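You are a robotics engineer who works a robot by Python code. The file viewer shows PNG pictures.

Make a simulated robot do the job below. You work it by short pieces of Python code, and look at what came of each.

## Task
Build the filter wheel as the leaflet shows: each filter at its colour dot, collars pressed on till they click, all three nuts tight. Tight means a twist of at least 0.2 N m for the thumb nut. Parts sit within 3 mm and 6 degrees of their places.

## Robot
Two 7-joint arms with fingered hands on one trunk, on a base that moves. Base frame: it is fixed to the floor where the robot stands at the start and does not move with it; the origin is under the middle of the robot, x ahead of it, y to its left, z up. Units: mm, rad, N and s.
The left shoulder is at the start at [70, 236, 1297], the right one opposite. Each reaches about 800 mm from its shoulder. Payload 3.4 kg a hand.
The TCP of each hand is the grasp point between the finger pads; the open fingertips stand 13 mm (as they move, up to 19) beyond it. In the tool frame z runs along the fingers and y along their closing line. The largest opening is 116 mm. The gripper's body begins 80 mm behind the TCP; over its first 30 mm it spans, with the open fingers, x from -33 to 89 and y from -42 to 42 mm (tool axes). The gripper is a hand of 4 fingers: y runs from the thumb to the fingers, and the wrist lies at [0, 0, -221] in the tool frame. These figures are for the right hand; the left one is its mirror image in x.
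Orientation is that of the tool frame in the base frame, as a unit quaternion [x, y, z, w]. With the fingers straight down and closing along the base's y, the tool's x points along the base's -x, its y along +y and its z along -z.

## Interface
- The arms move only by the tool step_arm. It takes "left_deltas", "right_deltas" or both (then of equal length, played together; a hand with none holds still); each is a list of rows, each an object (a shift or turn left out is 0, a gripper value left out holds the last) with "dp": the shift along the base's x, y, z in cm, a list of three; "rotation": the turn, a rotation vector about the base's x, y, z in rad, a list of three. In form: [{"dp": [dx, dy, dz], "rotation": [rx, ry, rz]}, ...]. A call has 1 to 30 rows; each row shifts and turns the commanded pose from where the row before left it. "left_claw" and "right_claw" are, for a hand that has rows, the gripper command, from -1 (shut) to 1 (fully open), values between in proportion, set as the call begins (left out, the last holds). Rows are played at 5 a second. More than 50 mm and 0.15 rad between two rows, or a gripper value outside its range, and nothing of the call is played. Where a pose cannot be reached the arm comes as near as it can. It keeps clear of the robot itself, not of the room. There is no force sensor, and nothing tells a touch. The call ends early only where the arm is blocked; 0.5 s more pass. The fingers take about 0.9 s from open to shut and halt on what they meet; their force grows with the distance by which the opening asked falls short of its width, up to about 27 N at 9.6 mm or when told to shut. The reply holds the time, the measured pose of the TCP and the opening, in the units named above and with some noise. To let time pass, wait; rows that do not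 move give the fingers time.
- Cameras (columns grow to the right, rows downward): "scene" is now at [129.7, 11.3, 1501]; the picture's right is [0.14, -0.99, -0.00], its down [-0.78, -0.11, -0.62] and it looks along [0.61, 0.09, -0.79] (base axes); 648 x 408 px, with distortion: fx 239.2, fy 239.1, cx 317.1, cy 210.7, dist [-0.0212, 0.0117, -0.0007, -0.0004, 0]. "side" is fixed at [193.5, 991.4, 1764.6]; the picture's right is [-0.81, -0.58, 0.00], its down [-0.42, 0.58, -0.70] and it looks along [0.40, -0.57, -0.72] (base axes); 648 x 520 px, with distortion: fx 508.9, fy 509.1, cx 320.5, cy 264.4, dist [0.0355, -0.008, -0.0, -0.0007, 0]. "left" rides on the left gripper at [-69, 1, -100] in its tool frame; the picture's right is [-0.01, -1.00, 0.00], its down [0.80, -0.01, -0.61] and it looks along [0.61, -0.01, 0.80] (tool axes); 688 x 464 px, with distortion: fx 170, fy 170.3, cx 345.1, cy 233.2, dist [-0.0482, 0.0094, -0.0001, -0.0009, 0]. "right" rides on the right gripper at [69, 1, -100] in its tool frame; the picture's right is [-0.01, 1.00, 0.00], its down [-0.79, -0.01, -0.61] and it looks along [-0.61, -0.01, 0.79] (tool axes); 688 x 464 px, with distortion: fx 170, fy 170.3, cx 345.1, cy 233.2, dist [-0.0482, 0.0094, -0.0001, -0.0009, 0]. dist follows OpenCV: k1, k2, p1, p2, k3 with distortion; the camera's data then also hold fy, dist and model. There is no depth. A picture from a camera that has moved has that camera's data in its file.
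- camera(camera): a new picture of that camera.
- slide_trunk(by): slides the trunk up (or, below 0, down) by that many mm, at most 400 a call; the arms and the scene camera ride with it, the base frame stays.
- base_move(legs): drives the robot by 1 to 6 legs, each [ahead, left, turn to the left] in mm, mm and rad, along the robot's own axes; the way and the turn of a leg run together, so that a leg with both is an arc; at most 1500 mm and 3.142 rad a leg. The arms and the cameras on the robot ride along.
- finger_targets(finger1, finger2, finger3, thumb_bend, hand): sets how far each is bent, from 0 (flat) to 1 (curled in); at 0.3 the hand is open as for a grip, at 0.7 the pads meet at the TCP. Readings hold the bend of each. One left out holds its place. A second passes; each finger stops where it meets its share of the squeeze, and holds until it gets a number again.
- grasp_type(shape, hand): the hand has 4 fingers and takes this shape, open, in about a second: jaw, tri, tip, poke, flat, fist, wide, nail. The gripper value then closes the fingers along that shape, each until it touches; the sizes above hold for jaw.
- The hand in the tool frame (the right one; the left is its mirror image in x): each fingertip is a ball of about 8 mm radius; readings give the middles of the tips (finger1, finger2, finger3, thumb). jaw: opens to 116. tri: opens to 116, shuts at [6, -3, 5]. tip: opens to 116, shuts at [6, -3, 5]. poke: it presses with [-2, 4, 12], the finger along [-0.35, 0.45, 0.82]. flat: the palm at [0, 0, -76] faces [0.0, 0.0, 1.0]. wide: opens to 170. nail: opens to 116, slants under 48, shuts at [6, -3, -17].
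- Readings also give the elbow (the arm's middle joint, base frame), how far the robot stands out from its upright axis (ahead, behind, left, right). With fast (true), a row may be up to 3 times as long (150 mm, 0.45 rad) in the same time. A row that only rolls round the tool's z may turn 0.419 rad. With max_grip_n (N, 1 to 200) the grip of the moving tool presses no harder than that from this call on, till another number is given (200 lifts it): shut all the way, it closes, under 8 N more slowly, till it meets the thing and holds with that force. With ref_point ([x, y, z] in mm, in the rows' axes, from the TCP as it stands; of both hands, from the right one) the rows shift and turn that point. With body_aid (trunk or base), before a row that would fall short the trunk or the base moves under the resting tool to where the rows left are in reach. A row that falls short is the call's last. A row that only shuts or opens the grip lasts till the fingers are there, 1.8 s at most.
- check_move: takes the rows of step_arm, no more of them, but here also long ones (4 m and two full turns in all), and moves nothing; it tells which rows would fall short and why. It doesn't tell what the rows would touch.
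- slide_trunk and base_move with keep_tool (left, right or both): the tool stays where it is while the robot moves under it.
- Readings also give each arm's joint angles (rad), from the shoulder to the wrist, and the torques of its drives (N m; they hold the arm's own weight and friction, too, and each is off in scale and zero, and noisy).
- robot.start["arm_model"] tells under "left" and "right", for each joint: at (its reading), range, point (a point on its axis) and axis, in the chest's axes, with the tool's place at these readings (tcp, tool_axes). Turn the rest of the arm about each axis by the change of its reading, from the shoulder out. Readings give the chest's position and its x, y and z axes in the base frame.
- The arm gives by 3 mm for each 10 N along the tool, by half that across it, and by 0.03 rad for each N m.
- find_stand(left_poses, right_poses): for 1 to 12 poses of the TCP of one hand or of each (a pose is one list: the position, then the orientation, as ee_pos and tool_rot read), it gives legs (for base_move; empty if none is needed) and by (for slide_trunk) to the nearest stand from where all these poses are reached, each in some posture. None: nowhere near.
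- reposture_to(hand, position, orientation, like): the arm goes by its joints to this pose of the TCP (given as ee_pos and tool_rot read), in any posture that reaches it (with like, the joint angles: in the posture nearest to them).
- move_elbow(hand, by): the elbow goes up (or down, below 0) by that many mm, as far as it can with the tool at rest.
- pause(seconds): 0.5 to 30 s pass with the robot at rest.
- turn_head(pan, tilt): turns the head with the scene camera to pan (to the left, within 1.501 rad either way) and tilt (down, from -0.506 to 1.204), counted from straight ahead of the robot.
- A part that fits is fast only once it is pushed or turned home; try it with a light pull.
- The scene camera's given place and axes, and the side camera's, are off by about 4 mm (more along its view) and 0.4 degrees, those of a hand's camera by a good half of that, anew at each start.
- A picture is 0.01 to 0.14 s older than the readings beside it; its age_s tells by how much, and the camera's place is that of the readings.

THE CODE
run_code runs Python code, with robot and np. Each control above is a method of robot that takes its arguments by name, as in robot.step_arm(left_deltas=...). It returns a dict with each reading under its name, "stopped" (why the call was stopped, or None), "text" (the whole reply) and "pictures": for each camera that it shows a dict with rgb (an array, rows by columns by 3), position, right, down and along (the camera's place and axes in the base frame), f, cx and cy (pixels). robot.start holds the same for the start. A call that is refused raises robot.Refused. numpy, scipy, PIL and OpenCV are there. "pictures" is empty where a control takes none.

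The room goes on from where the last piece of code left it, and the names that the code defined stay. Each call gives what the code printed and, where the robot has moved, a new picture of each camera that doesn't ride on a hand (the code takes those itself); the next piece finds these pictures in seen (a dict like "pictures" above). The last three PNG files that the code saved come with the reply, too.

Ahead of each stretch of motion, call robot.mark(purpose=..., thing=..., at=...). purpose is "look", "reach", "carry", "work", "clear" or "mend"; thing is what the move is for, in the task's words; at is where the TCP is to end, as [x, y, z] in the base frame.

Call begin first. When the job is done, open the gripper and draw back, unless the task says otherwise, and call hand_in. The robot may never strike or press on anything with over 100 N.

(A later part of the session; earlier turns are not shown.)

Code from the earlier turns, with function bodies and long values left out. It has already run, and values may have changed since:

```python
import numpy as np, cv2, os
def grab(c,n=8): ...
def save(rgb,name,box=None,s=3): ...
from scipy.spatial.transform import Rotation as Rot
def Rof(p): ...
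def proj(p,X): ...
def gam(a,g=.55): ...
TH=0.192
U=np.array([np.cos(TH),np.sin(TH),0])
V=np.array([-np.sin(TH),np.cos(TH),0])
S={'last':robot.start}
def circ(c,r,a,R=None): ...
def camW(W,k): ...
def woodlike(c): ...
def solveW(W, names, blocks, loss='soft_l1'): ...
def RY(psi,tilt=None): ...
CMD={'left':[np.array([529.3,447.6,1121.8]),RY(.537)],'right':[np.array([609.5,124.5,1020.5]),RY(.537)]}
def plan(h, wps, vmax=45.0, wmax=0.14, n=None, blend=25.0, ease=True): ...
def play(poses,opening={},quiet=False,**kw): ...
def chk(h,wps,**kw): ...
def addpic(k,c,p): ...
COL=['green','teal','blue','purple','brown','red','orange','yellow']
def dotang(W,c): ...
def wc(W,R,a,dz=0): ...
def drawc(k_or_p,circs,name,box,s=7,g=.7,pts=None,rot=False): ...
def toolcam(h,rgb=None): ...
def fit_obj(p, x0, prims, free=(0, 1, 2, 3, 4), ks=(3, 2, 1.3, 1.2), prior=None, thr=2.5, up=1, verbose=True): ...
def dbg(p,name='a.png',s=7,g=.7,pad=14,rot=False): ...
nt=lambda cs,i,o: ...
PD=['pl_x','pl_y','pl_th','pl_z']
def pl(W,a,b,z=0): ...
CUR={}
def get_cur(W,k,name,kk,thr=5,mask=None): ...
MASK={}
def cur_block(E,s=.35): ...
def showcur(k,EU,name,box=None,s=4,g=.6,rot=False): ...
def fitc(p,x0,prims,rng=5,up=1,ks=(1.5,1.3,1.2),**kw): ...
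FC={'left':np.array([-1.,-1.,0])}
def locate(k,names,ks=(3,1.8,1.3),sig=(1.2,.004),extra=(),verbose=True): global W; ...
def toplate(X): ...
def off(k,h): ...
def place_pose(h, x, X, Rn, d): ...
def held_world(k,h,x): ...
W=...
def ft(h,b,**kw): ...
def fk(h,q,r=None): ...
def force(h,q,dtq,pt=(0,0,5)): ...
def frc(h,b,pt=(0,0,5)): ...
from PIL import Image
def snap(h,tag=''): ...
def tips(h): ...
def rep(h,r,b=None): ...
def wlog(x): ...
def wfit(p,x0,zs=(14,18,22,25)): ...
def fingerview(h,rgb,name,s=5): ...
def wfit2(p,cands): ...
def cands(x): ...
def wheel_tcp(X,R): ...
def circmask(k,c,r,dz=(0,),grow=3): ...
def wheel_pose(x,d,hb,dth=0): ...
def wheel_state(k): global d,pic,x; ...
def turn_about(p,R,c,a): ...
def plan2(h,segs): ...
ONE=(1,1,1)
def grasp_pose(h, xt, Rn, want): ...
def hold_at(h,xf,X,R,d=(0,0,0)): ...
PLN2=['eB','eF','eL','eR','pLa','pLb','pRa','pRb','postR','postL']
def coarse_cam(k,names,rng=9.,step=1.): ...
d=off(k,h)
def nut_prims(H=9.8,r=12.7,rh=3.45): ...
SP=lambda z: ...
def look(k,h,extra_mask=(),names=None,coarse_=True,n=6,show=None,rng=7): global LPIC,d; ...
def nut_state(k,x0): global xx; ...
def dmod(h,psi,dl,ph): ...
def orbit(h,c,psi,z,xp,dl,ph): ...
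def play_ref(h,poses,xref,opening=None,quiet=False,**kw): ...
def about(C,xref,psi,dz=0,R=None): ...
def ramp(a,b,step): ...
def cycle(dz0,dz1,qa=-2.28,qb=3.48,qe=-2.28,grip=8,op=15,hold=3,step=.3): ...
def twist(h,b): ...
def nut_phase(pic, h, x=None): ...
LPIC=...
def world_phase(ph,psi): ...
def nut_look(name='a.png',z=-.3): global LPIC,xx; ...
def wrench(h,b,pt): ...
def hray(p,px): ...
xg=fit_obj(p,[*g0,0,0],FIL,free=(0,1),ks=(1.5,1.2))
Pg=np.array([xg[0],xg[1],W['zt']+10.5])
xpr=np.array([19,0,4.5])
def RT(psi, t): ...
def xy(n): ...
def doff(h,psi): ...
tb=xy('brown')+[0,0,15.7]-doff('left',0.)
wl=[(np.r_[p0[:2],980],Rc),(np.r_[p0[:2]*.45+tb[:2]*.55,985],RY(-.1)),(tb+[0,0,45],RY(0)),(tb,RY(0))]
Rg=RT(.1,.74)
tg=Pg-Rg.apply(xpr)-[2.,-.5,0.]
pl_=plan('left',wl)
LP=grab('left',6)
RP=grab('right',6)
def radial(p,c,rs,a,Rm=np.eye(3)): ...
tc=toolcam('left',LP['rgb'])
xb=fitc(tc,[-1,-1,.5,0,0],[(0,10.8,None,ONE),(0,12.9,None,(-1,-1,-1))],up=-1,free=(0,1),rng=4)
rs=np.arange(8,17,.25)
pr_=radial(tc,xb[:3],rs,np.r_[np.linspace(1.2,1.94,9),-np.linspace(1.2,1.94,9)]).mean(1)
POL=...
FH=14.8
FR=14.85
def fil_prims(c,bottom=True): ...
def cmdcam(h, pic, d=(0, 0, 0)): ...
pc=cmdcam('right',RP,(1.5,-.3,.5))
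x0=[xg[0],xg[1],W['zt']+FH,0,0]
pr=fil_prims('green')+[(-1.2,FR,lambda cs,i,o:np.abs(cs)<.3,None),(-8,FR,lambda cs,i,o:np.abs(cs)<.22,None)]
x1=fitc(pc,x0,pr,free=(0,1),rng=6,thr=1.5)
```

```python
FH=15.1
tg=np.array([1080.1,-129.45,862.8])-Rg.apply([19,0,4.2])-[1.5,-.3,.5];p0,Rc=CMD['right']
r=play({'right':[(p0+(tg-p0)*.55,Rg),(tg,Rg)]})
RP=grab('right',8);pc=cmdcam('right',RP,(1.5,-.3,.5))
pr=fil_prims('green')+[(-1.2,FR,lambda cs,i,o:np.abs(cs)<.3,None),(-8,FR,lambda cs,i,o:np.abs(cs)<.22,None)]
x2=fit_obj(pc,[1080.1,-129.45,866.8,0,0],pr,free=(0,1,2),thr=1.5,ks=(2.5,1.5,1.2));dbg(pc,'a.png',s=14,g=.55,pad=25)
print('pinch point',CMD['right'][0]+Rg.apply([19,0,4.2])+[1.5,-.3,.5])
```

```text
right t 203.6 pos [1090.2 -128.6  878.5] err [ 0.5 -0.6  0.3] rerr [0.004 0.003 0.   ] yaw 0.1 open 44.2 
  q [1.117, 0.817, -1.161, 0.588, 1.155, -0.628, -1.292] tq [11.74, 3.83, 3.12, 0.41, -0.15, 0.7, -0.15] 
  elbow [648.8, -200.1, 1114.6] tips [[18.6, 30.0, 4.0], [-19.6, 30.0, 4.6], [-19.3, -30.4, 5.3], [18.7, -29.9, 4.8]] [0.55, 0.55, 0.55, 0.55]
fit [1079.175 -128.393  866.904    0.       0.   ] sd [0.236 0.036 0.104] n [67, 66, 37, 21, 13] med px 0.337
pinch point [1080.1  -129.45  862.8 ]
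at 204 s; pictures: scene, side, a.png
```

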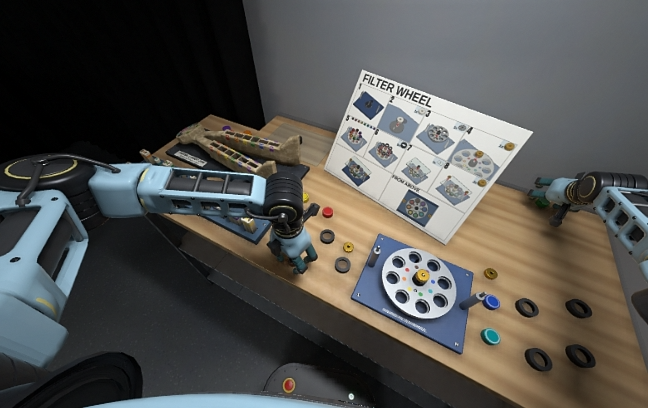

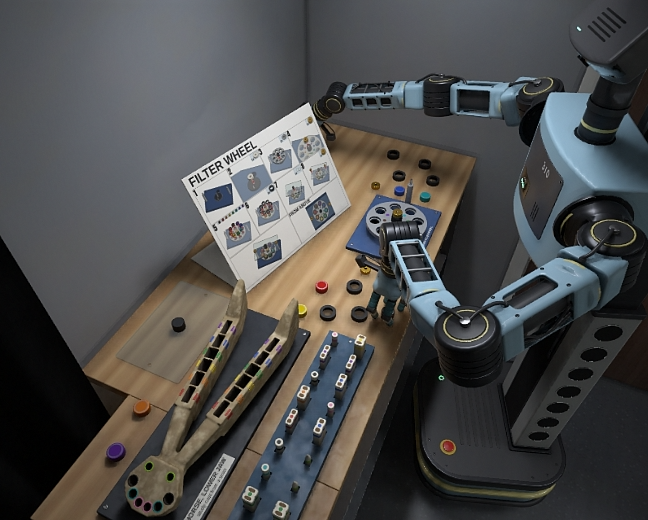

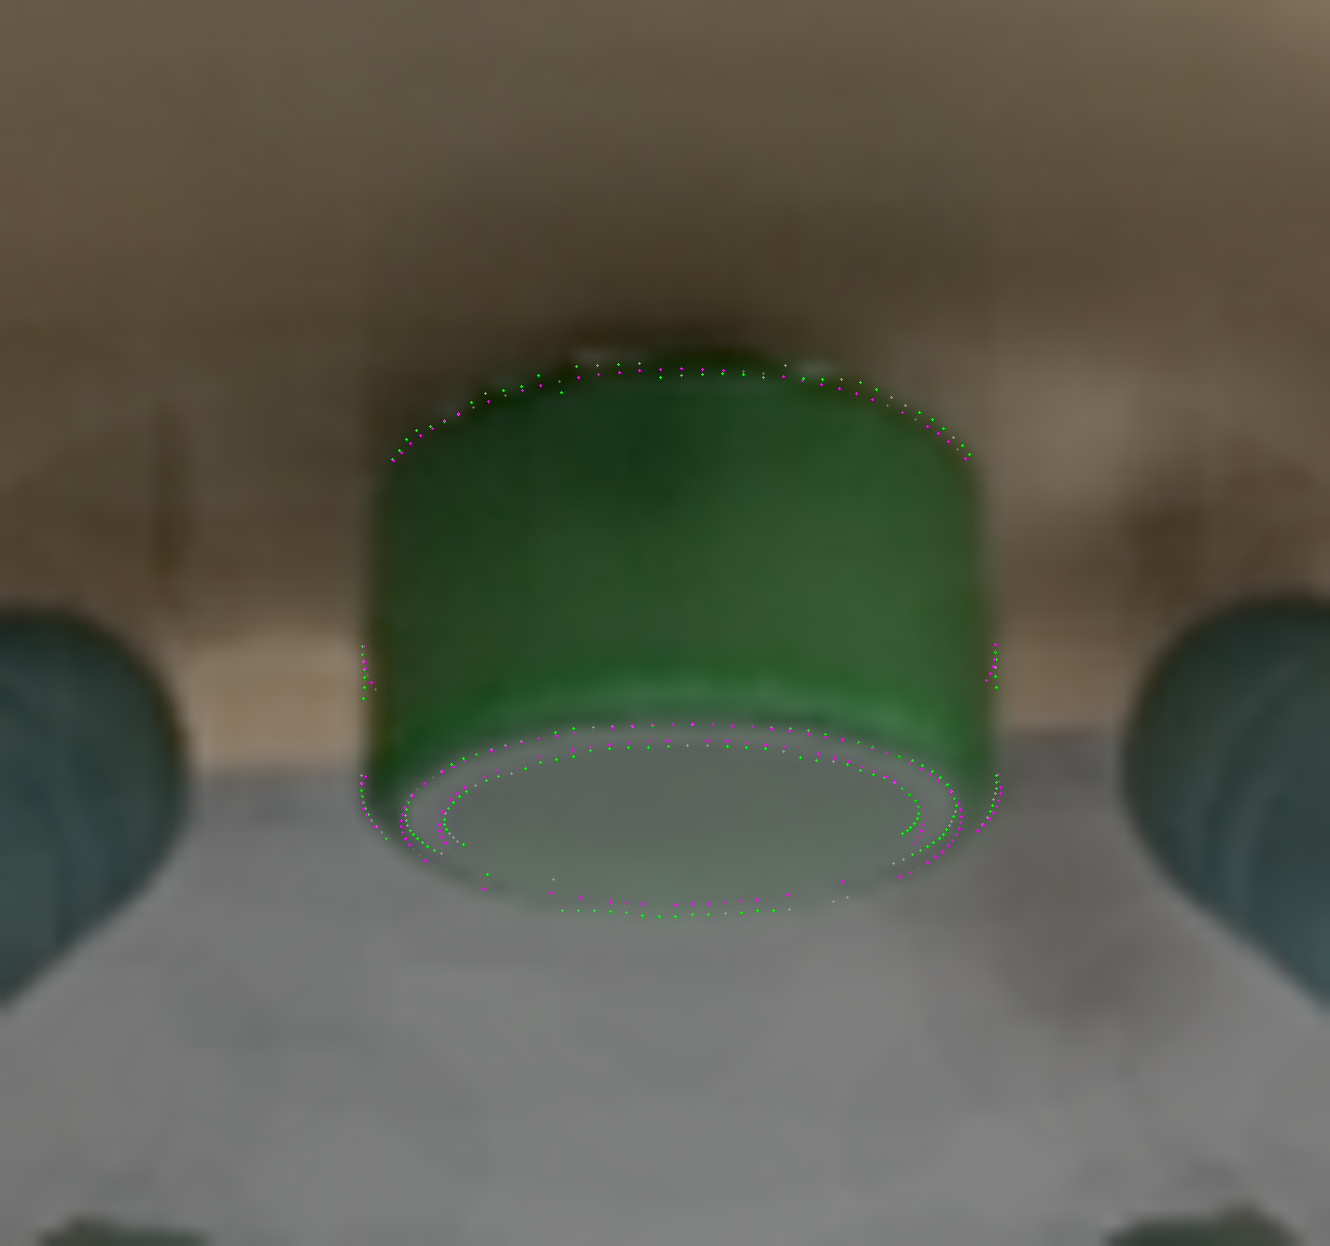

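```python
pR=CMD['right'][0]+[-.8,1.,-.6];pL,RL=CMD['left']
r=play({'right':[(pR,Rg)]*7,'left':[(pL,RL)]*7},{'right':0,'left':0},True,max_grip_n=5);rep('left',r);rep('right',r)
robot.mark(purpose='carry',thing='brown and green filters',at=[float(v) for v in pl(W,51.6,21.4,38)])
r=play({'right':[(pR,Rg)]+[(pR+[-z*.5,0,z],Rg) for z in(4,12,20)],'left':[(pL,RL)]+[(pL+[0,0,z],RL) for z in(4,12,20)]},{},True);rep('left',r);rep('right',r)
LP=grab('left',6);RP=grab('right',6)
save(gam(LP['rgb'],.6),'a.png',(280,150,410,270),8);save(gam(RP['rgb'],.6),'b.png',(280,140,410,260),8)
```

```text
t 205.6 open 6.3 tips [[-19.2, 9.4, 4.1], [19.5, 7.3, 2.5], [18.8, -8.8, 3.7], [-18.2, -7.8, 3.1]] [0.7, 0.71, 0.7, 0.68] 
t 205.6 open 17.3 tips [[19.7, 21.3, 4.8], [-19.6, 7.2, 4.4], [-18.5, -6.4, 5.9], [19.1, -22.0, 4.3]] [0.6, 0.71, 0.71, 0.61] 
t 207.0 open 6.5 tips [[-19.2, 9.4, 4.1], [19.5, 7.3, 2.5], [18.8, -8.8, 3.7], [-18.2, -7.8, 3.1]] [0.7, 0.71, 0.7, 0.68] 
t 207.0 open 17.7 tips [[18.7, 21.1, 4.8], [-19.5, 5.9, 3.8], [-19.4, -5.4, 4.3], [18.9, -19.4, 4.5]] [0.61, 0.71, 0.71, 0.61]
at 207 s; pictures: scene, side, a.png, b.png
```

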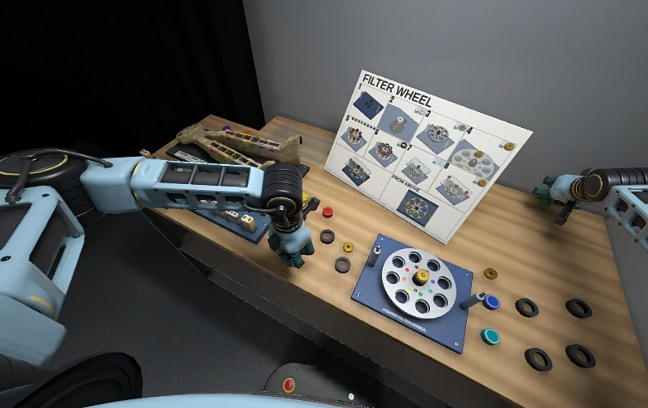

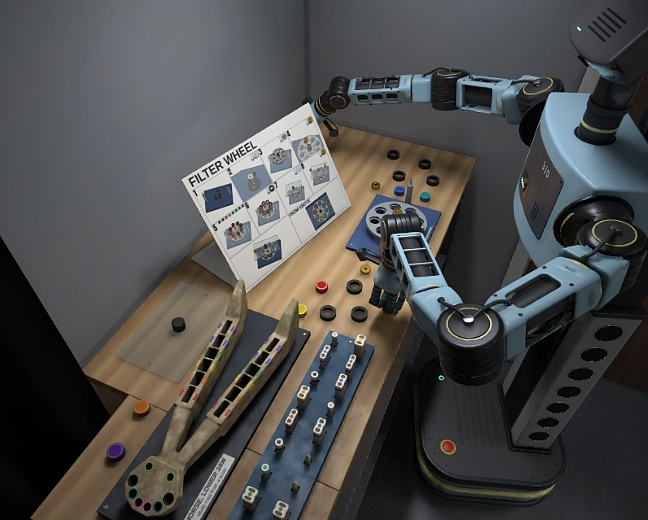

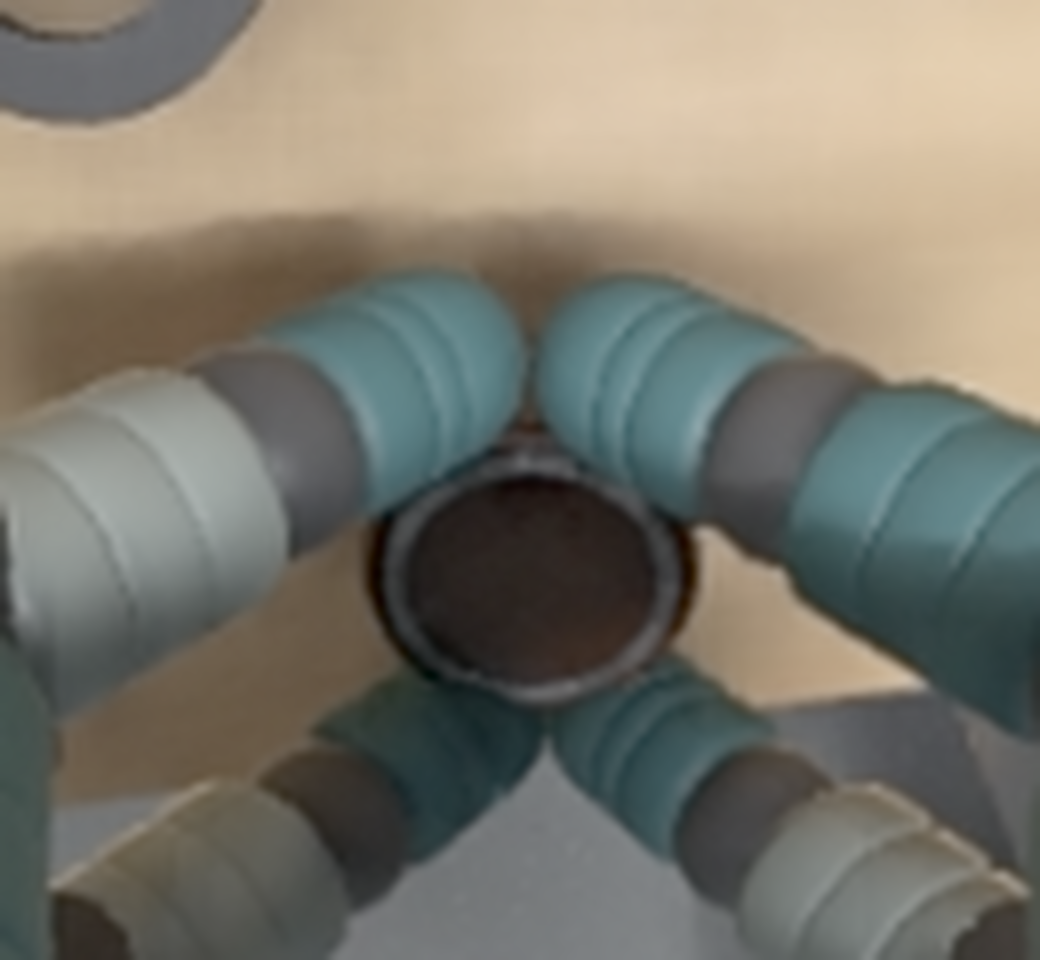

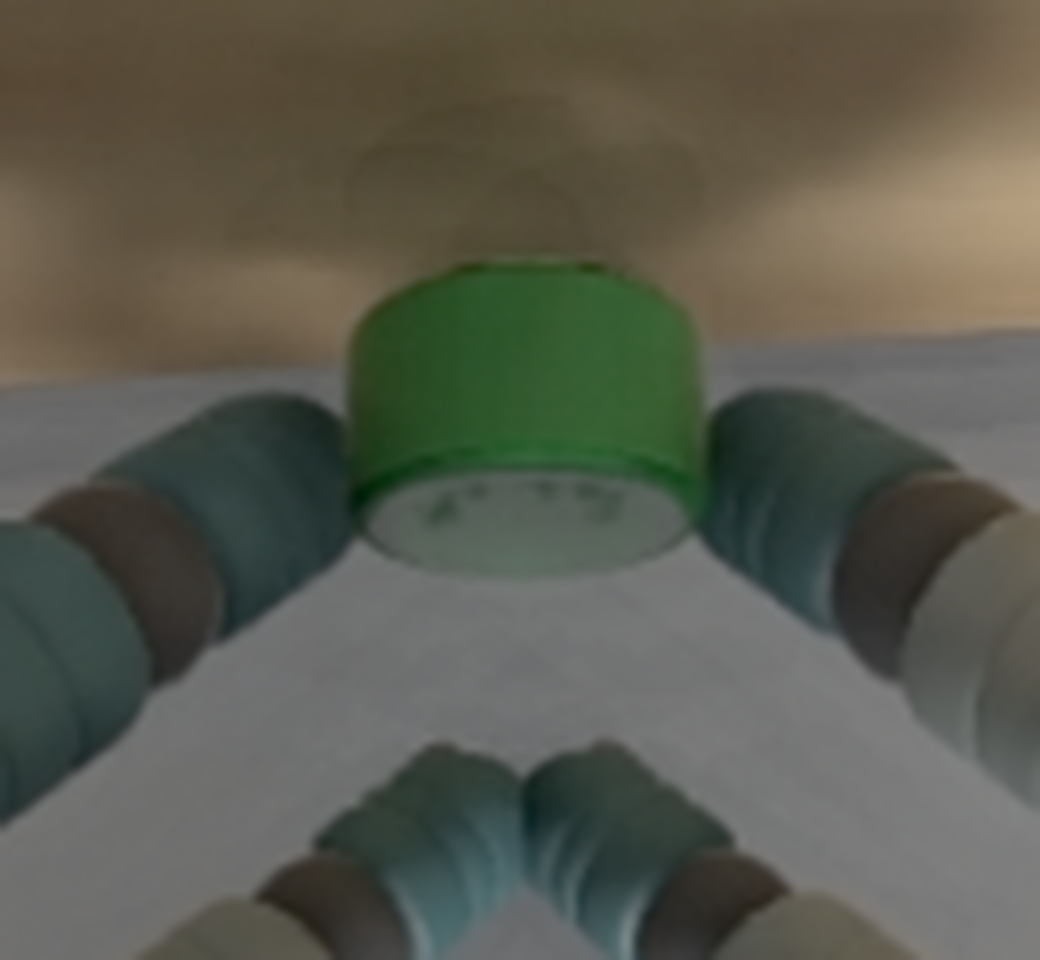

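```python
def held_fil(h,pic,c,x0=None,show=None,tilt=False):
    tc=toolcam(h,pic['rgb']);x0=np.array([*(FC[h]+[0,0,-.3]),0,0]) if x0 is None else np.array(x0)
    pr=fil_prims(c,False)
    x=fitc(tc,x0,pr,up=-1,free=(0,1,2,3,4) if tilt else (0,1,2),rng=2,ks=(1.2,1.1),prior=(3,3,1.2,.03,.03))
    if show: dbg(tc,show,s=14,g=.6)
    return x
def seat(c,z=0): return wc(W,W['seat_R'],dotang(W,c),z)
W['wheel_x'],W['wheel_y']=SP(0)[:2];W['wheel_th']=W['pl_th']+np.pi;W['wheel_h']=W['pl_z']+27.55-W['zt']
h='left';xf=held_fil(h,LP,'brown',show='a.png',tilt=True)
def PUV(u,v,z): return u*U+v*V+np.array([0,0,z])
Rn=RY(0);tl,_=place_pose(h,[*xf[:3],0,0],seat('brown',FH+4.5),Rn,doff(h,0))
p0=CMD[h][0];wl=[(np.r_[p0[:2]*.85+tl[:2]*.15,975],Rn),(np.r_[p0[:2]*.12+tl[:2]*.88,980],Rn),(tl+[0,0,25],Rn),(tl,Rn)]
Rr=RT(TH-.5,.74);pr0=CMD['right'][0]
wr=[(pr0+[-60,-2,35],RT(0,.74)),(PUV(851,-246,930),Rr)]
r=chk('right',wr)
pl_=plan('left',wl);pr_=plan('right',wr,n=len(pl_))
r=play({'left':pl_,'right':pr_})
FM=[[(300,165),(392,165),(392,245),(300,245)]]
look('l25',h,FM,show='b.png');xf=held_fil(h,LPIC,'brown',xf,tilt=True)
X,ax=held_world('l25',h,xf);print('offset from seat',(X-seat('brown',FH)).round(2),ax.round(3))
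```

```text
fit [-0.699 -0.891 -0.668  0.014 -0.013] sd [0.158 0.027 0.239 0.007 0.008] n [71, 44] med px 0.084
every row is in reach
right fingertips at the last pose, as now bent (base frame): [[878.0, -56.0, 914.0], [901.0, -79.0, 940.0], [897.0, -90.0, 940.0], [866.0, -95.0, 914.0]]
left t 209.9 pos [659.1  89.1 910.2] err [-0.5  0.8  0.4] rerr [ 0.002  0.002 -0.006] yaw -0.006 open 3.8 
  q [1.461, -0.379, -1.66, 0.935, -1.627, 1.471, -0.791] tq [12.07, -0.84, 4.09, 0.3, -0.09, -0.12, 0.06] 
  elbow [423.2, 282.6, 1161.4] tips [[-19.2, 9.4, 4.1], [18.7, 5.8, 3.1], [18.8, -8.8, 3.7], [-18.5, -6.7, 2.3]] [0.7, 0.71, 0.7, 0.73]
right t 209.9 pos [881.  -80.5 930.9] err [-1.3 -1.4  0.9] rerr [-0.    -0.001 -0.002] yaw -0.31 open 17.4 
  q [1.026, 1.26, -1.258, 1.943, 0.593, -1.435, 0.052] tq [7.47, 3.54, 6.46, 0.85, -0.64, -0.08, -0.12] 
  elbow [600.8, -305.5, 1141.4] tips [[18.7, 21.1, 4.8], [-19.5, 5.9, 3.8], [-19.4, -5.4, 4.3], [18.9, -19.4, 4.5]] [0.61, 0.71, 0.71, 0.61]
l25 n [ 1.3095  1.8313  1.4024  0.0077  0.0022 -0.0063] sd [0.4423 0.264  0.1386 0.0014 0.0018 0.0009] pts 121 rms 0.19
{'eL': (9, -0.03), 'eR': (36, 0.06), 'pRa': (21, 0.01), 'pRb': (15, -0.1), 'postR': (31, -0.07), 'rim': (9, -0.18)}
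 tool in plate [51.62 19.89 46.48] true-cmd [ 0.09 -1.34 -0.6 ] rot [ 0.0031 -0.0042  0.0026]
fit [-0.695 -0.612  0.054  0.013 -0.011] sd [0.169 0.029 0.253 0.008 0.009] n [69, 38] med px 0.08
offset from seat [ 0.44 -0.96  3.78] [-0.015  0.01   1.   ]
at 210 s; pictures: scene, side, a.png, b.png
```

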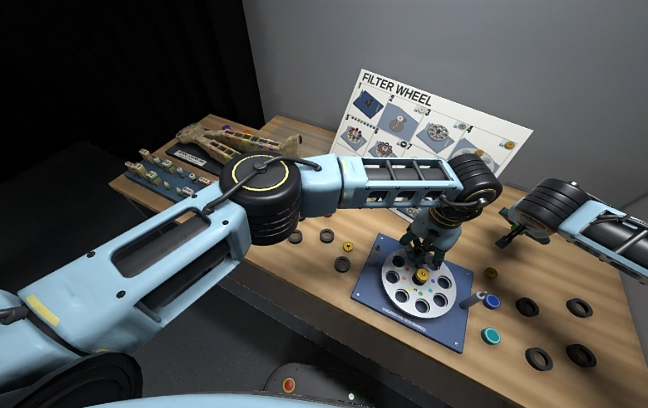

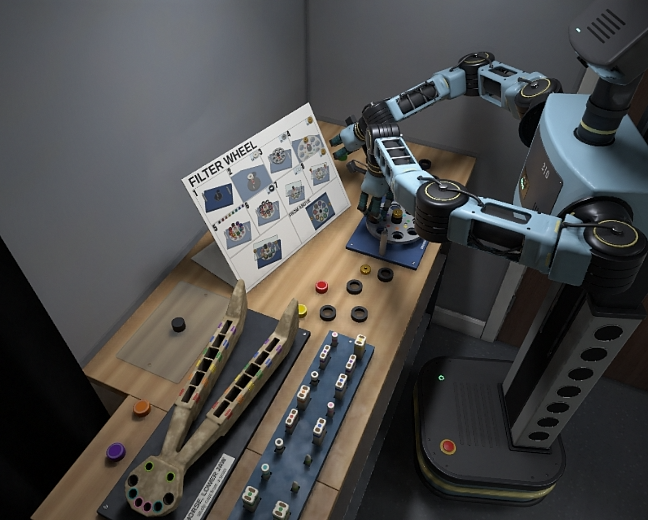

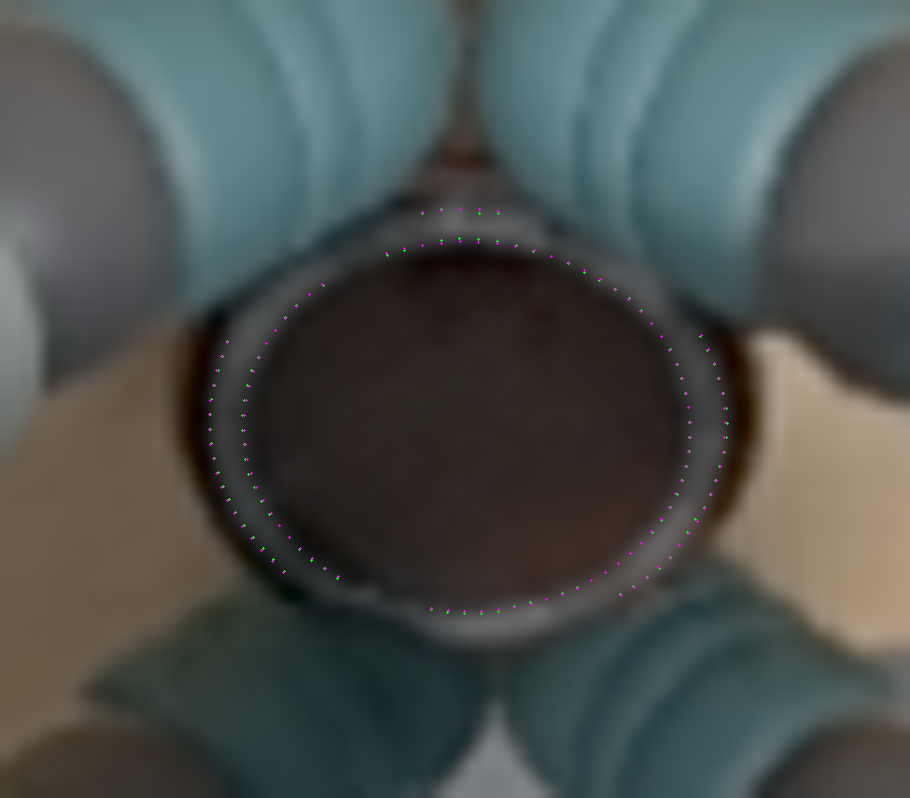

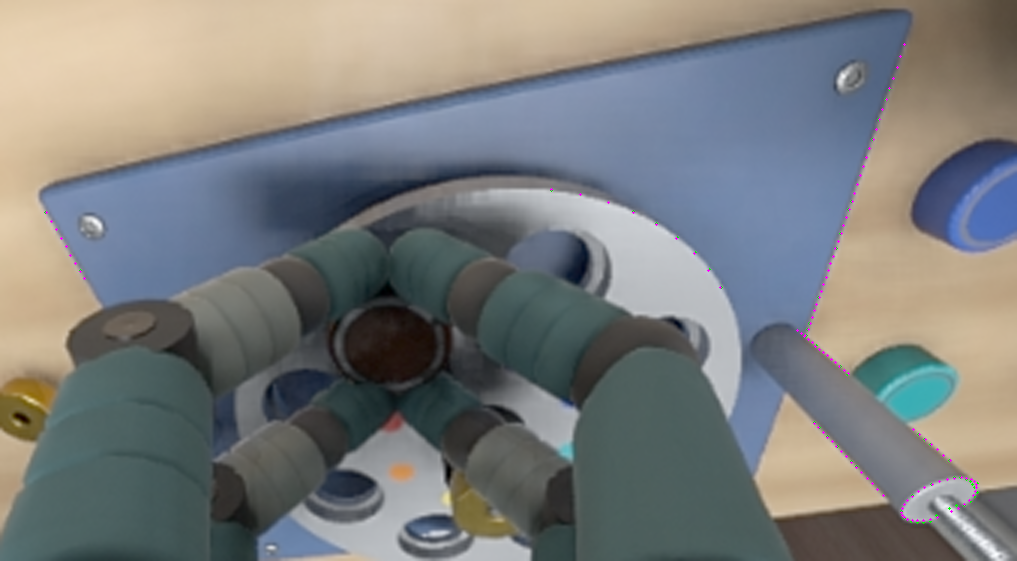

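```python
def sphere_mask(tc,m,c,r):
    dd=np.array(c,float)-tc['position'];D=np.linalg.norm(dd);dd/=D;e1=np.cross(dd,[0,1,0]);e1/=np.linalg.norm(e1);e2=np.cross(dd,e1)
    a=np.linspace(0,6.283,20);q=proj(tc,np.array(c)+r/np.sqrt(max(1-(r/D)**2,.3))*(np.outer(np.cos(a),e1)+np.outer(np.sin(a),e2)))
    cv2.fillConvexPoly(m,cv2.convexHull(np.clip(q,-2000,2000).round().astype(np.int32)),1)
def hand_mask(h,tips,grow=2):
    tc=toolcam(h);m=np.zeros((464,688),np.uint8)
    for t in tips:
        s=np.sign(t[1]) if abs(t[1])>0 else 1;x=19*np.sign(t[0]);y=abs(t[1])
        ch=[(y,4.5,8.2),(np.interp(y,[0,8,26,66],[14.5,21,36,60]),np.interp(y,[0,8,26,66],[-12,-12,-14,-17]),9.0),
            (np.interp(y,[0,8,26,66],[29,34,44,54]),np.interp(y,[0,8,26,66],[-33,-34,-37,-42]),11.5),(24,-78,12.5)]
        for a,b in zip(ch[:-1],ch[1:]):
            for f in np.linspace(0,1,9):
                q=np.array(a)*(1-f)+np.array(b)*f;sphere_mask(tc,m,np.array([x,s*q[0],q[1]])+FC[h],q[2])
    body=[(120,464),(170,362),(198,334),(280,322),(410,322),(497,330),(530,368),(590,464)]
    cv2.fillPoly(m,[np.array(body,np.int32)],1)
    return cv2.dilate(m,np.ones((2*grow+1,)*2,np.uint8))>0
def showmask(rgb,m,name,box=(150,100,540,380),s=3.5):
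    a=gam(rgb,.6).copy();a=cv2.resize(np.clip(a,0,255).astype(np.uint8),None,fx=s,fy=s,interpolation=cv2.INTER_CUBIC)
    cs,_=cv2.findContours(cv2.resize(m.astype(np.uint8),None,fx=s,fy=s,interpolation=cv2.INTER_NEAREST),cv2.RETR_LIST,cv2.CHAIN_APPROX_NONE);cv2.drawContours(a,cs,-1,(255,0,255),1)
    Image.fromarray(a[int(box[1]*s):int(box[3]*s),int(box[0]*s):int(box[2]*s)]).save(name)
showmask(LPIC['rgb'],hand_mask('left',S['last']['left_fingertips'],0),'a.png')
RP=grab('right',6);showmask(RP['rgb'],hand_mask('right',S['last']['right_fingertips'],0),'b.png')
```

```text
at 210 s; pictures: a.png, b.png
```

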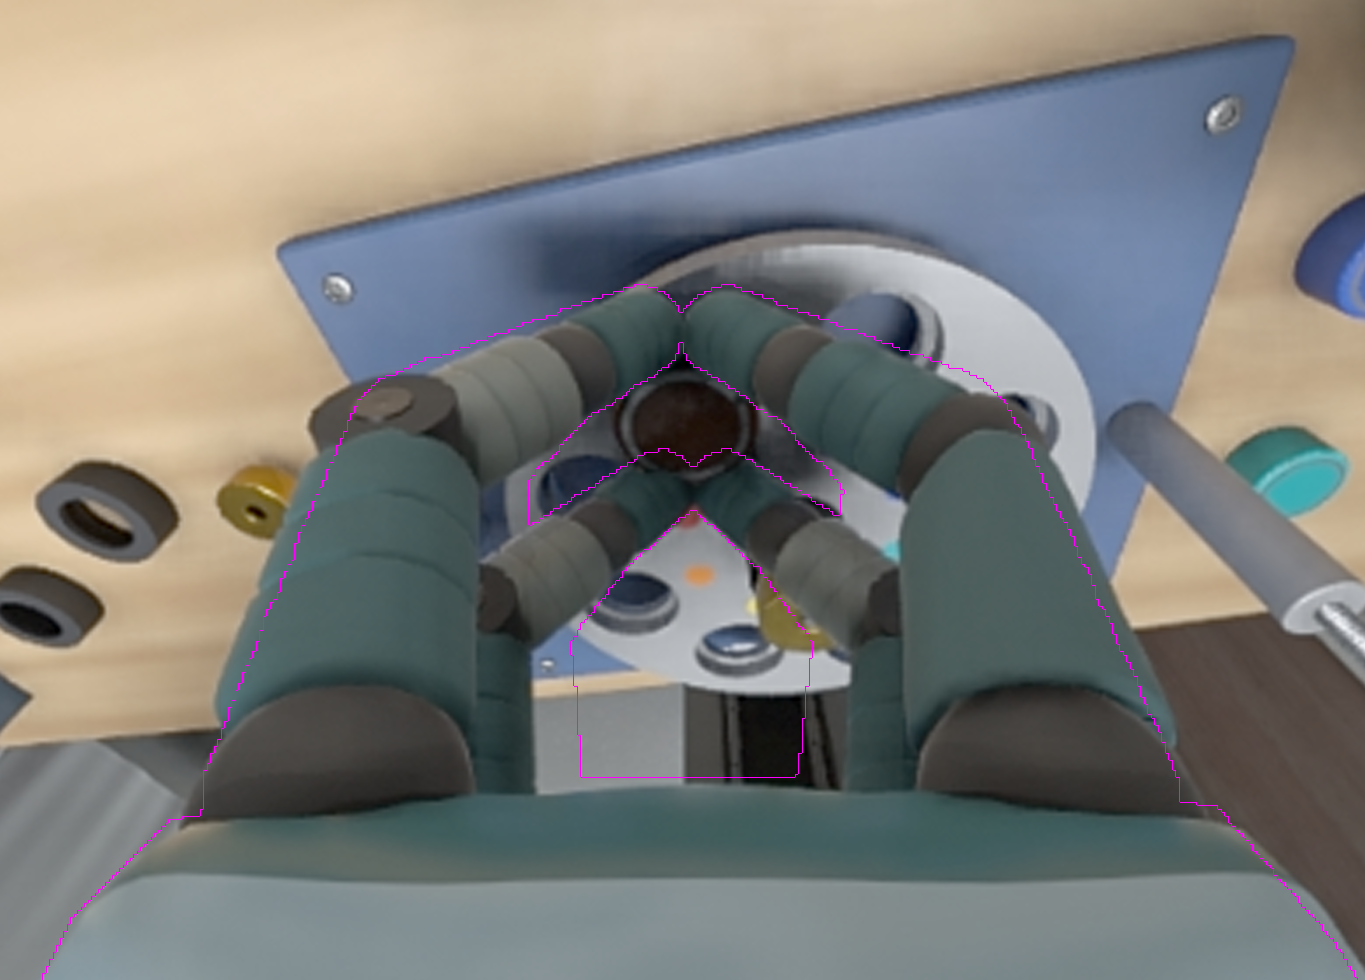

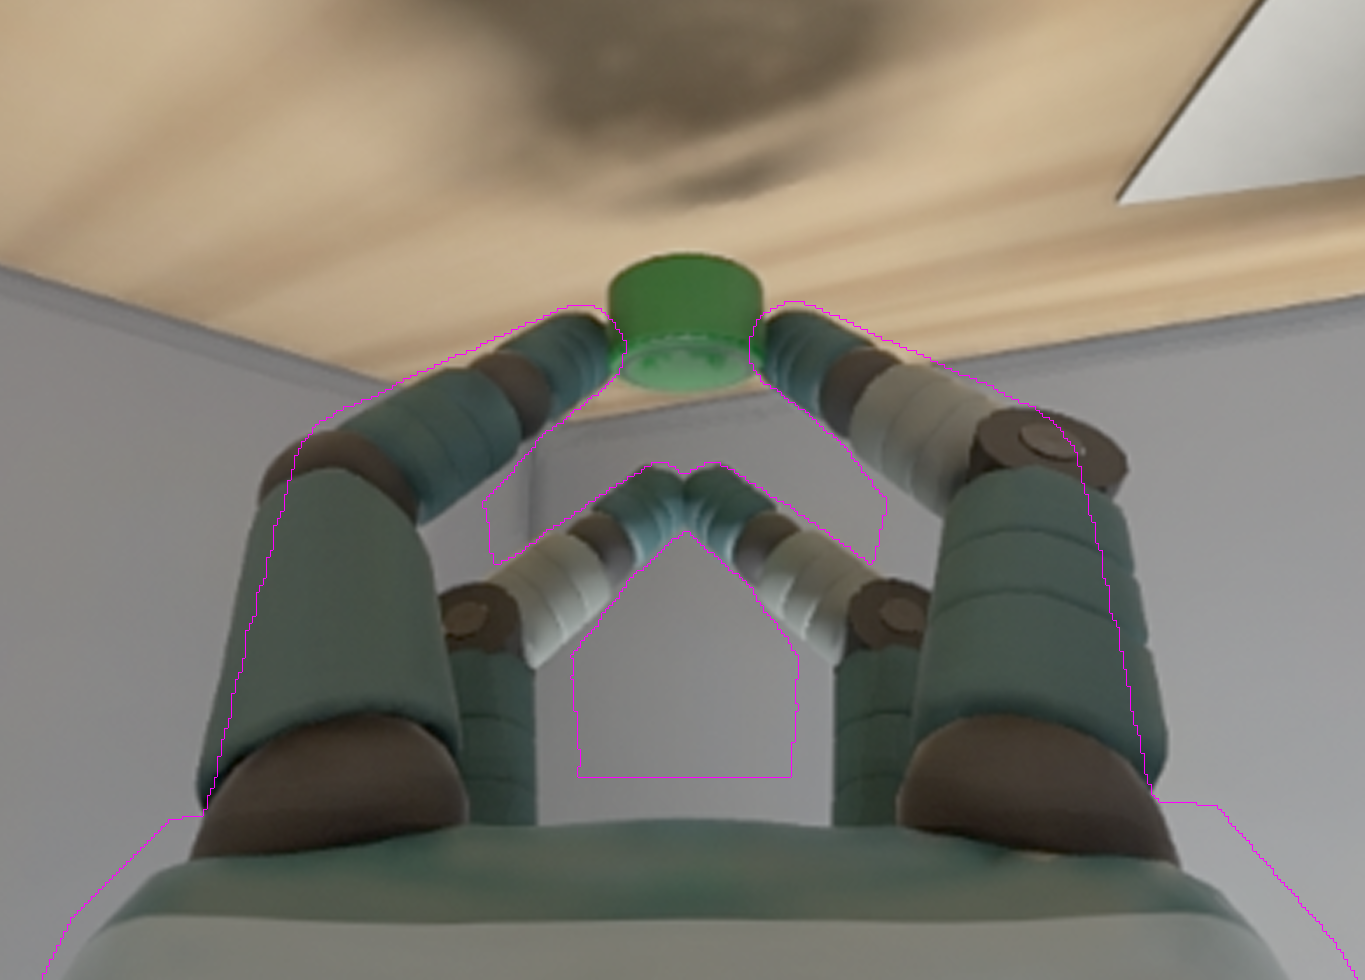

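```python
def hand_mask(h,tips,grow=2):
    tc=toolcam(h);m=np.zeros((464,688),np.uint8)
    for t in tips:
        s=np.sign(t[1]) if abs(t[1])>0 else 1;x=19*np.sign(t[0]);y=abs(t[1])
        ch=[(y,4.5,8.2),(np.interp(y,[0,8,26,66],[15,21.5,37,60]),np.interp(y,[0,8,26,66],[-12,-12,-14,-17]),9.0),
            (np.interp(y,[0,8,26,66],[33.5,38.5,49,57]),np.interp(y,[0,8,26,66],[-33,-34,-37,-42]),11.),(26.5,-78,11.5)]
        for a,b in zip(ch[:-1],ch[1:]):
            for f in np.linspace(0,1,9):
                q=np.array(a)*(1-f)+np.array(b)*f;sphere_mask(tc,m,np.array([x,s*q[0],q[1]])+FC[h],q[2])
    cv2.fillPoly(m,[np.array([(120,464),(170,362),(198,334),(280,322),(410,322),(497,330),(530,368),(590,464)],np.int32)],1)
    return cv2.dilate(m,np.ones((2*grow+1,)*2,np.uint8))>0
def add_bottom(name,p0,p1,nrm):
    def fn(W,t,cp):
        a=pl(W,p0[0]*W['pl_a'],p0[1]*W['pl_b']);b=pl(W,p1[0]*W['pl_a'],p1[1]*W['pl_b']);X=a+(.04+.92*t)[:,None]*(b-a);X[:,2]=W['zt'];return X
    def outside(W,cp): return (cp-pl(W,p0[0]*W['pl_a'],p0[1]*W['pl_b']))@(pl(W,*nrm)-pl(W,0,0))
    CUR[name]=dict(fn=fn,deps=PD+['pl_a','pl_b'],sel=lambda cs,i,o:woodlike(i)|woodlike(o),pol=None,vis=lambda W,cp:outside(W,cp)>12)
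add_bottom('bB',(1,-1),(1,1),(1,0));add_bottom('bF',(-1,-1),(-1,1),(-1,0));add_bottom('bL',(-1,1),(1,1),(0,1));add_bottom('bR',(-1,-1),(1,-1),(0,-1))
PLACED={}   # colour -> 'filter' or 'collar'
def cylmask(p,c,r,z0,z1,grow=2):
    q=np.concatenate([proj(p,circ([c[0],c[1],z],r,np.linspace(0,6.283,40))) for z in(z0,z1)]);m=np.zeros(p['rgb'].shape[:2],np.uint8)
    cc=(np.array([c[0],c[1],z1])-p['position'])@Rof(p)
    if cc[2]>10: cv2.fillPoly(m,[cv2.convexHull(np.clip(q,-3000,3000).round().astype(np.int32))],1)
    return cv2.dilate(m,np.ones((2*grow+1,)*2,np.uint8))>0
def scene_mask(k,h,held=None):
    p=camW(W,k);m=hand_mask(h,S['last'][h+'_fingertips']);zw=wc(W,0,0)[2]
    m|=cylmask(p,SP(0),14,zw,zw+31)
    for c,kind in PLACED.items(): m|=cylmask(p,seat(c),15 if kind=='filter' else 19.5,zw,zw+(10 if kind=='filter' else 13))
    if held is not None:
        x,r,H=held;tc=toolcam(h,p['rgb']);R=Rot.from_rotvec([x[3],x[4],0]).as_matrix()
        q=np.concatenate([proj(tc,circ([0,0,z],r,np.linspace(0,6.283,40))@R.T+x[:3]) for z in(0,H)]);mm=np.zeros(m.shape,np.uint8)
        cv2.fillPoly(mm,[cv2.convexHull(q.round().astype(np.int32))],1);m|=cv2.dilate(mm,np.ones((5,5),np.uint8))>0
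    return m
def look(k,h,held=None,show=None,pic=None,n=6,rng=6,skip=()):
    global d,LPIC
    LPIC=grab(h,n) if pic is None else pic;addpic(k,h,LPIC)
    names=PLN2+['bB','bF','bL','bR','rim','pinhole']+[f'seat_{c}' for c in COL if c not in PLACED and c not in skip]+[f'dot_{c}' for c in COL]+EXTRA
    MASK[k]=scene_mask(k,h,held);coarse_cam(k,names,rng);MASK[k]=scene_mask(k,h,held)
    E=locate(k,names,sig=(2,.008))
    if show: showcur(k,E,show,s=3.5)
    d=off(k,h);return E
EXTRA=[]
look('l25',h,(xf,FR,FH),show='b.png',pic=LPIC)
X,ax=held_world('l25',h,xf);print('offset from seat',(X-seat('brown',FH)).round(2),ax.round(3))
```

```text
l25 n [ 0.0186  0.0742  0.3397 -0.0002 -0.0001 -0.0008] sd [0.1881 0.1534 0.0638 0.0008 0.0008 0.0004] pts 299 rms 0.217
{'eF': (12, -0.04), 'eL': (11, 0.11), 'eR': (51, 0.05), 'pRa': (21, 0.07), 'pRb': (31, -0.07), 'postR': (32, 0.18), 'bB': (70, -0.06), 'rim': (35, -0.46), 'seat_orange': (14, 0.56), 'seat_yellow': (11, 0.38), 'dot_orange': (11, 0.42)}
 tool in plate [52.93 20.16 46.78] true-cmd [ 1.33 -0.82 -0.3 ] rot [ 0.0015  0.0037 -0.0031]
offset from seat [ 1.68 -0.44  4.08] [-0.007  0.011  1.   ]
at 210 s; pictures: b.png
```

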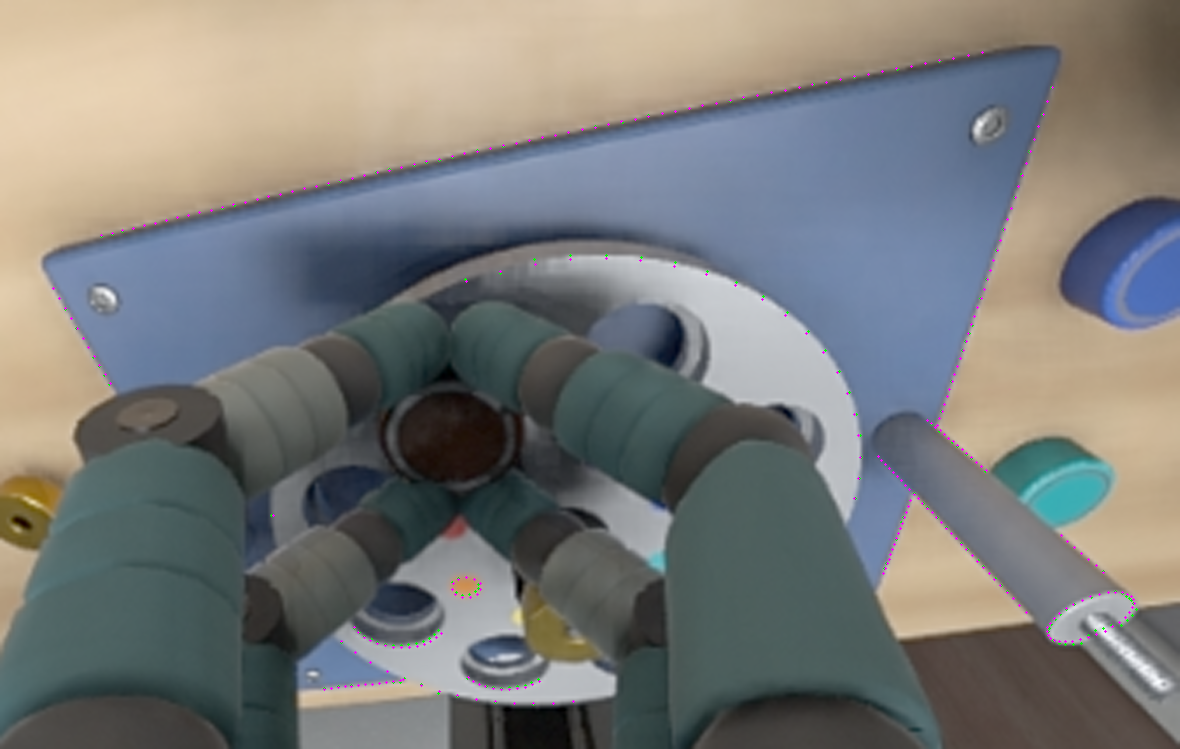

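```python
KS=['l15','l16','l18','l19','l20','l22','l23']
for k_ in KS: 
    MASK[k_]=MASK[k_]|cylmask(camW(W,k_),SP(0),14,W['pl_z']+27,W['pl_z']+62)
NAMES=PLN2+['bB','bF','bL','bR','rim','pinhole']+[f'seat_{c}' for c in COL]+[f'dot_{c}' for c in COL]
W0=dict(W)
def bundle(KS,free,names=NAMES,ks=(1.8,1.3),prior={}):
    global W
    nn=[f'n_{k}{j}' for k in KS for j in range(6)];s_=np.array(([3]*3+[.012]*3)*len(KS))
    for kk in ks:
        E=[e for k in KS for n in names if (e:=get_cur(W,k,n,kk))]
        bl=[(lambda W,k=k:np.array([W[f'n_{k}{j}'] for j in range(6)])/s_[:6],[f'n_{k}{j}' for j in range(6)],False) for k in KS]
        bl+=[(lambda W,n=n,v=v:np.array([(W[n]-v[0])/v[1]]),[n],False) for n,v in prior.items()]
        W,sd,cost=solveW(W,nn+free,bl+[cur_block(e) for e in E])
    print({n:(round(float(W[n]),3),round(float(sd[n]),3)) for n in free},'rms',round(np.sqrt(cost/sum(len(e['t']) for e in E))*.35,3));return E
fr=['wheel_x','wheel_y','wheel_th','wheel_h','wheel_r','seat_R','seat_r','dot_R','dot_r','pin_R','pl_a','pl_b','post_h','post_r']
E=bundle(KS,fr);print(toplate(wc(W,0,0)),W['wheel_th']-W['pl_th']-np.pi)
showcur('l20',E,'a.png',s=3)
```

```text
{'wheel_x': (612.789, 0.027), 'wheel_y': (57.307, 0.026), 'wheel_th': (3.337, 0.0), 'wheel_h': (38.328, 0.114), 'wheel_r': (79.214, 0.045), 'seat_R': (56.166, 0.034), 'seat_r': (15.189, 0.019), 'dot_R': (31.107, 0.023), 'dot_r': (4.387, 0.012), 'pin_R': (26.087, 0.045), 'pl_a': (94.893, 0.049), 'pl_b': (118.023, 0.071), 'post_h': (71.876, 0.104), 'post_r': (7.924, 0.007)} rms 0.139
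[-0.20106715  0.02143006 27.69825638] -0.0009711084074011112
{'eB': (12, -0.01), 'eF': (50, 0.02), 'eL': (15, -0.13), 'eR': (41, 0.01), 'pRa': (34, -0.07), 'pRb': (43, -0.05), 'postR': (67, 0.05), 'rim': (37, -0.01), 'pinhole': (14, 0.01), 'seat_green': (27, -0.07), 'seat_teal': (27, 0.03), 'seat_blue': (23, 0.06), 'seat_yellow': (27, -0.01), 'dot_green': (20, -0.02), 'dot_teal': (20, 0.05), 'dot_blue': (17, 0.02), 'dot_yellow': (18, -0.08)}
at 210 s; pictures: a.png
```

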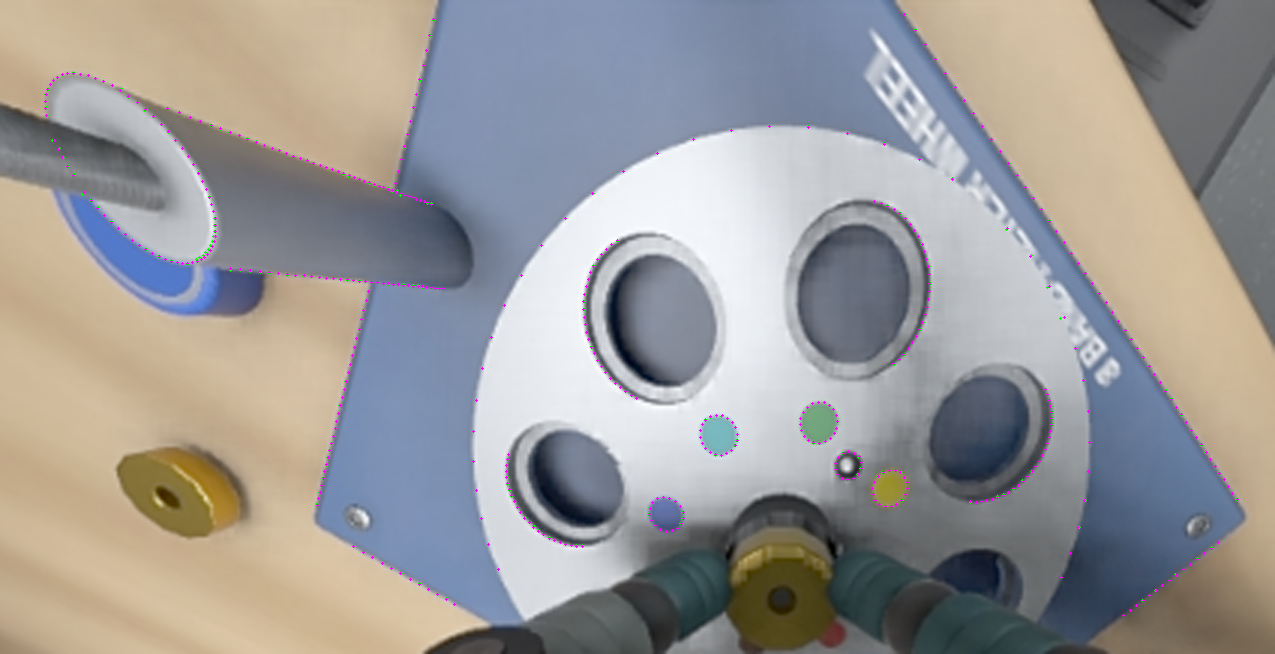

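```python
W['post_R']=105.0
E=bundle(KS,fr,ks=(1.3,));print(toplate(wc(W,0,0)),W['wheel_th']-W['pl_th']-np.pi)
th0=W['wheel_th']
E=bundle(['l25'],['wheel_th'],names=[n for n in NAMES if n!='seat_brown'],ks=(2,1.3));print(W['wheel_th']-th0);showcur('l25',E,'b.png',s=3.5)
d=off('l25',h);X,ax=held_world('l25',h,xf);print('offset from seat',(X-seat('brown',FH)).round(2),ax.round(3))
```

```text
{'wheel_x': (612.79, 0.027), 'wheel_y': (57.282, 0.026), 'wheel_th': (3.337, 0.0), 'wheel_h': (38.234, 0.114), 'wheel_r': (79.013, 0.045), 'seat_R': (56.028, 0.034), 'seat_r': (15.146, 0.019), 'dot_R': (31.032, 0.023), 'dot_r': (4.376, 0.012), 'pin_R': (26.024, 0.045), 'pl_a': (94.638, 0.048), 'pl_b': (117.704, 0.07), 'post_h': (71.622, 0.104), 'post_r': (7.912, 0.008)} rms 0.142
[-0.20450835 -0.00359293 27.60432872] -0.0008918077698290006
{'wheel_th': (3.314, 0.003)} rms 0.16
-0.02315675141032081
{'eF': (12, -0.01), 'eL': (11, 0.08), 'eR': (52, -0.03), 'pRa': (22, -0.01), 'pRb': (31, -0.03), 'postR': (31, -0.3), 'bB': (70, -0.04), 'rim': (36, -0.03), 'seat_orange': (13, 0.0), 'seat_yellow': (11, 0.16), 'dot_orange': (11, 0.31)}
 tool in plate [52.94 20.38 46.96] true-cmd [ 1.29 -0.6  -0.12] rot [-0.0005  0.0032 -0.0034]
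offset from seat [0.52 0.75 4.2 ] [-0.008  0.013  1.   ]
at 210 s; pictures: b.png
```

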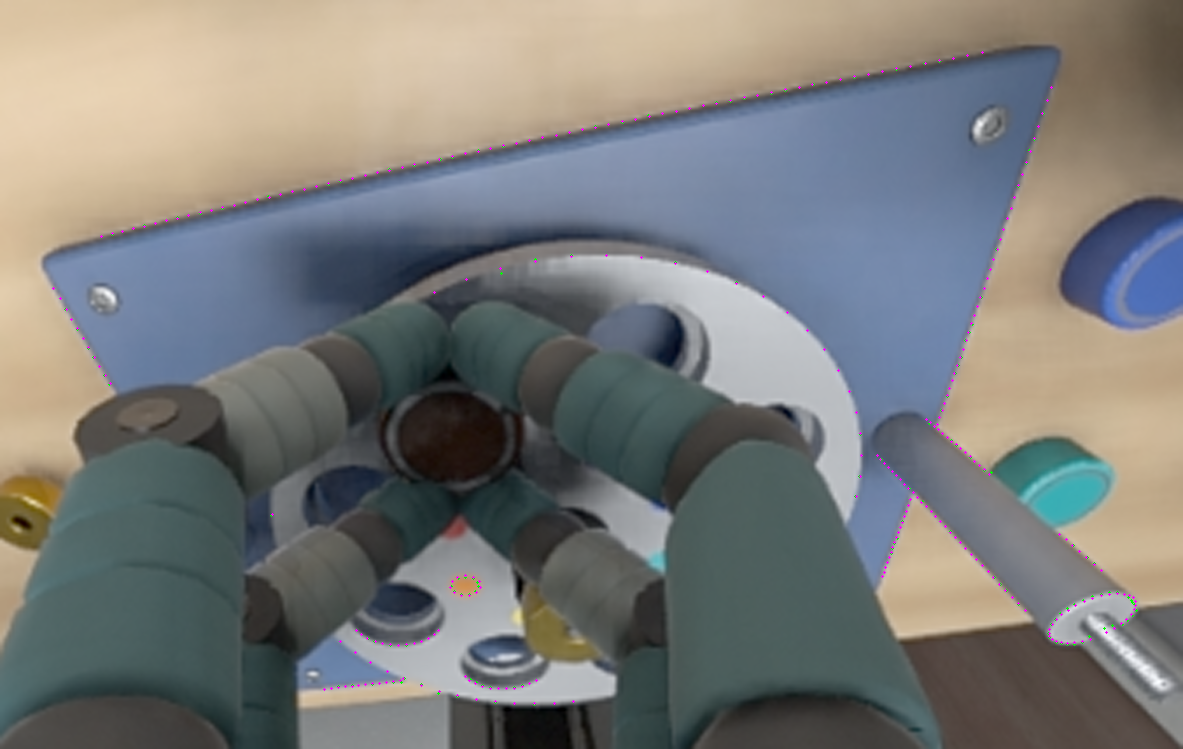

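```python
def fil_check(k,h,c,show=None):
    global xf
    pic=grab(h,5);xf=held_fil(h,pic,c,xf,tilt=True,show='a.png');look(k,h,(xf,FR,FH),pic=pic,skip=(c,),rng=4,show=show)
    X,ax=held_world(k,h,xf);o=X-seat(c,FH);print(c,'top offset from seat',o.round(2),'bottom',(o-ax*FH+[0,0,FH]).round(2),ax.round(3));return o-ax*FH+[0,0,FH],ax
p0,Rc=CMD[h];o=X-seat('brown',FH)-ax*FH*.5;c_=np.array([-o[0],-o[1],0])
r=play({h:[(p0+c_+[0,0,-z],Rc) for z in(1.5,3.2,5,7.2)]})
o,ax=fil_check('l26',h,'brown')
```

```text
left t 211.0 pos [659.6  87.4 902.6] err [ 0.5 -0.2 -0. ] rerr [ 0.002  0.002 -0.004] yaw -0.004 open 3.8 
  q [1.447, -0.382, -1.67, 0.93, -1.632, 1.459, -0.791] tq [11.45, -1.81, 3.57, -0.21, -0.2, -0.47, -0.03] 
  elbow [422.1, 280.7, 1162.3] tips [[-19.2, 9.4, 4.1], [18.7, 5.8, 3.1], [18.8, -8.8, 3.7], [-18.9, -5.9, 3.6]] [0.7, 0.71, 0.7, 0.74]
fit [-0.551 -0.488 -0.292  0.032 -0.012] sd [0.162 0.027 0.242 0.008 0.008] n [71, 40] med px 0.077
l26 n [-0.3772 -0.3223 -0.9187 -0.0007  0.0001  0.003 ] sd [0.1521 0.129  0.0563 0.0007 0.0007 0.0004] pts 311 rms 0.155
 tool in plate [51.87 20.08 40.8 ] true-cmd [ 0.88 -0.45  0.92] rot [ 0.0005  0.0017 -0.0034]
brown top offset from seat [-0.61  0.38 -1.61] bottom [-0.46 -0.1  -1.6 ] [-0.01   0.032  0.999]
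at 211 s; pictures: scene, side, a.png
```

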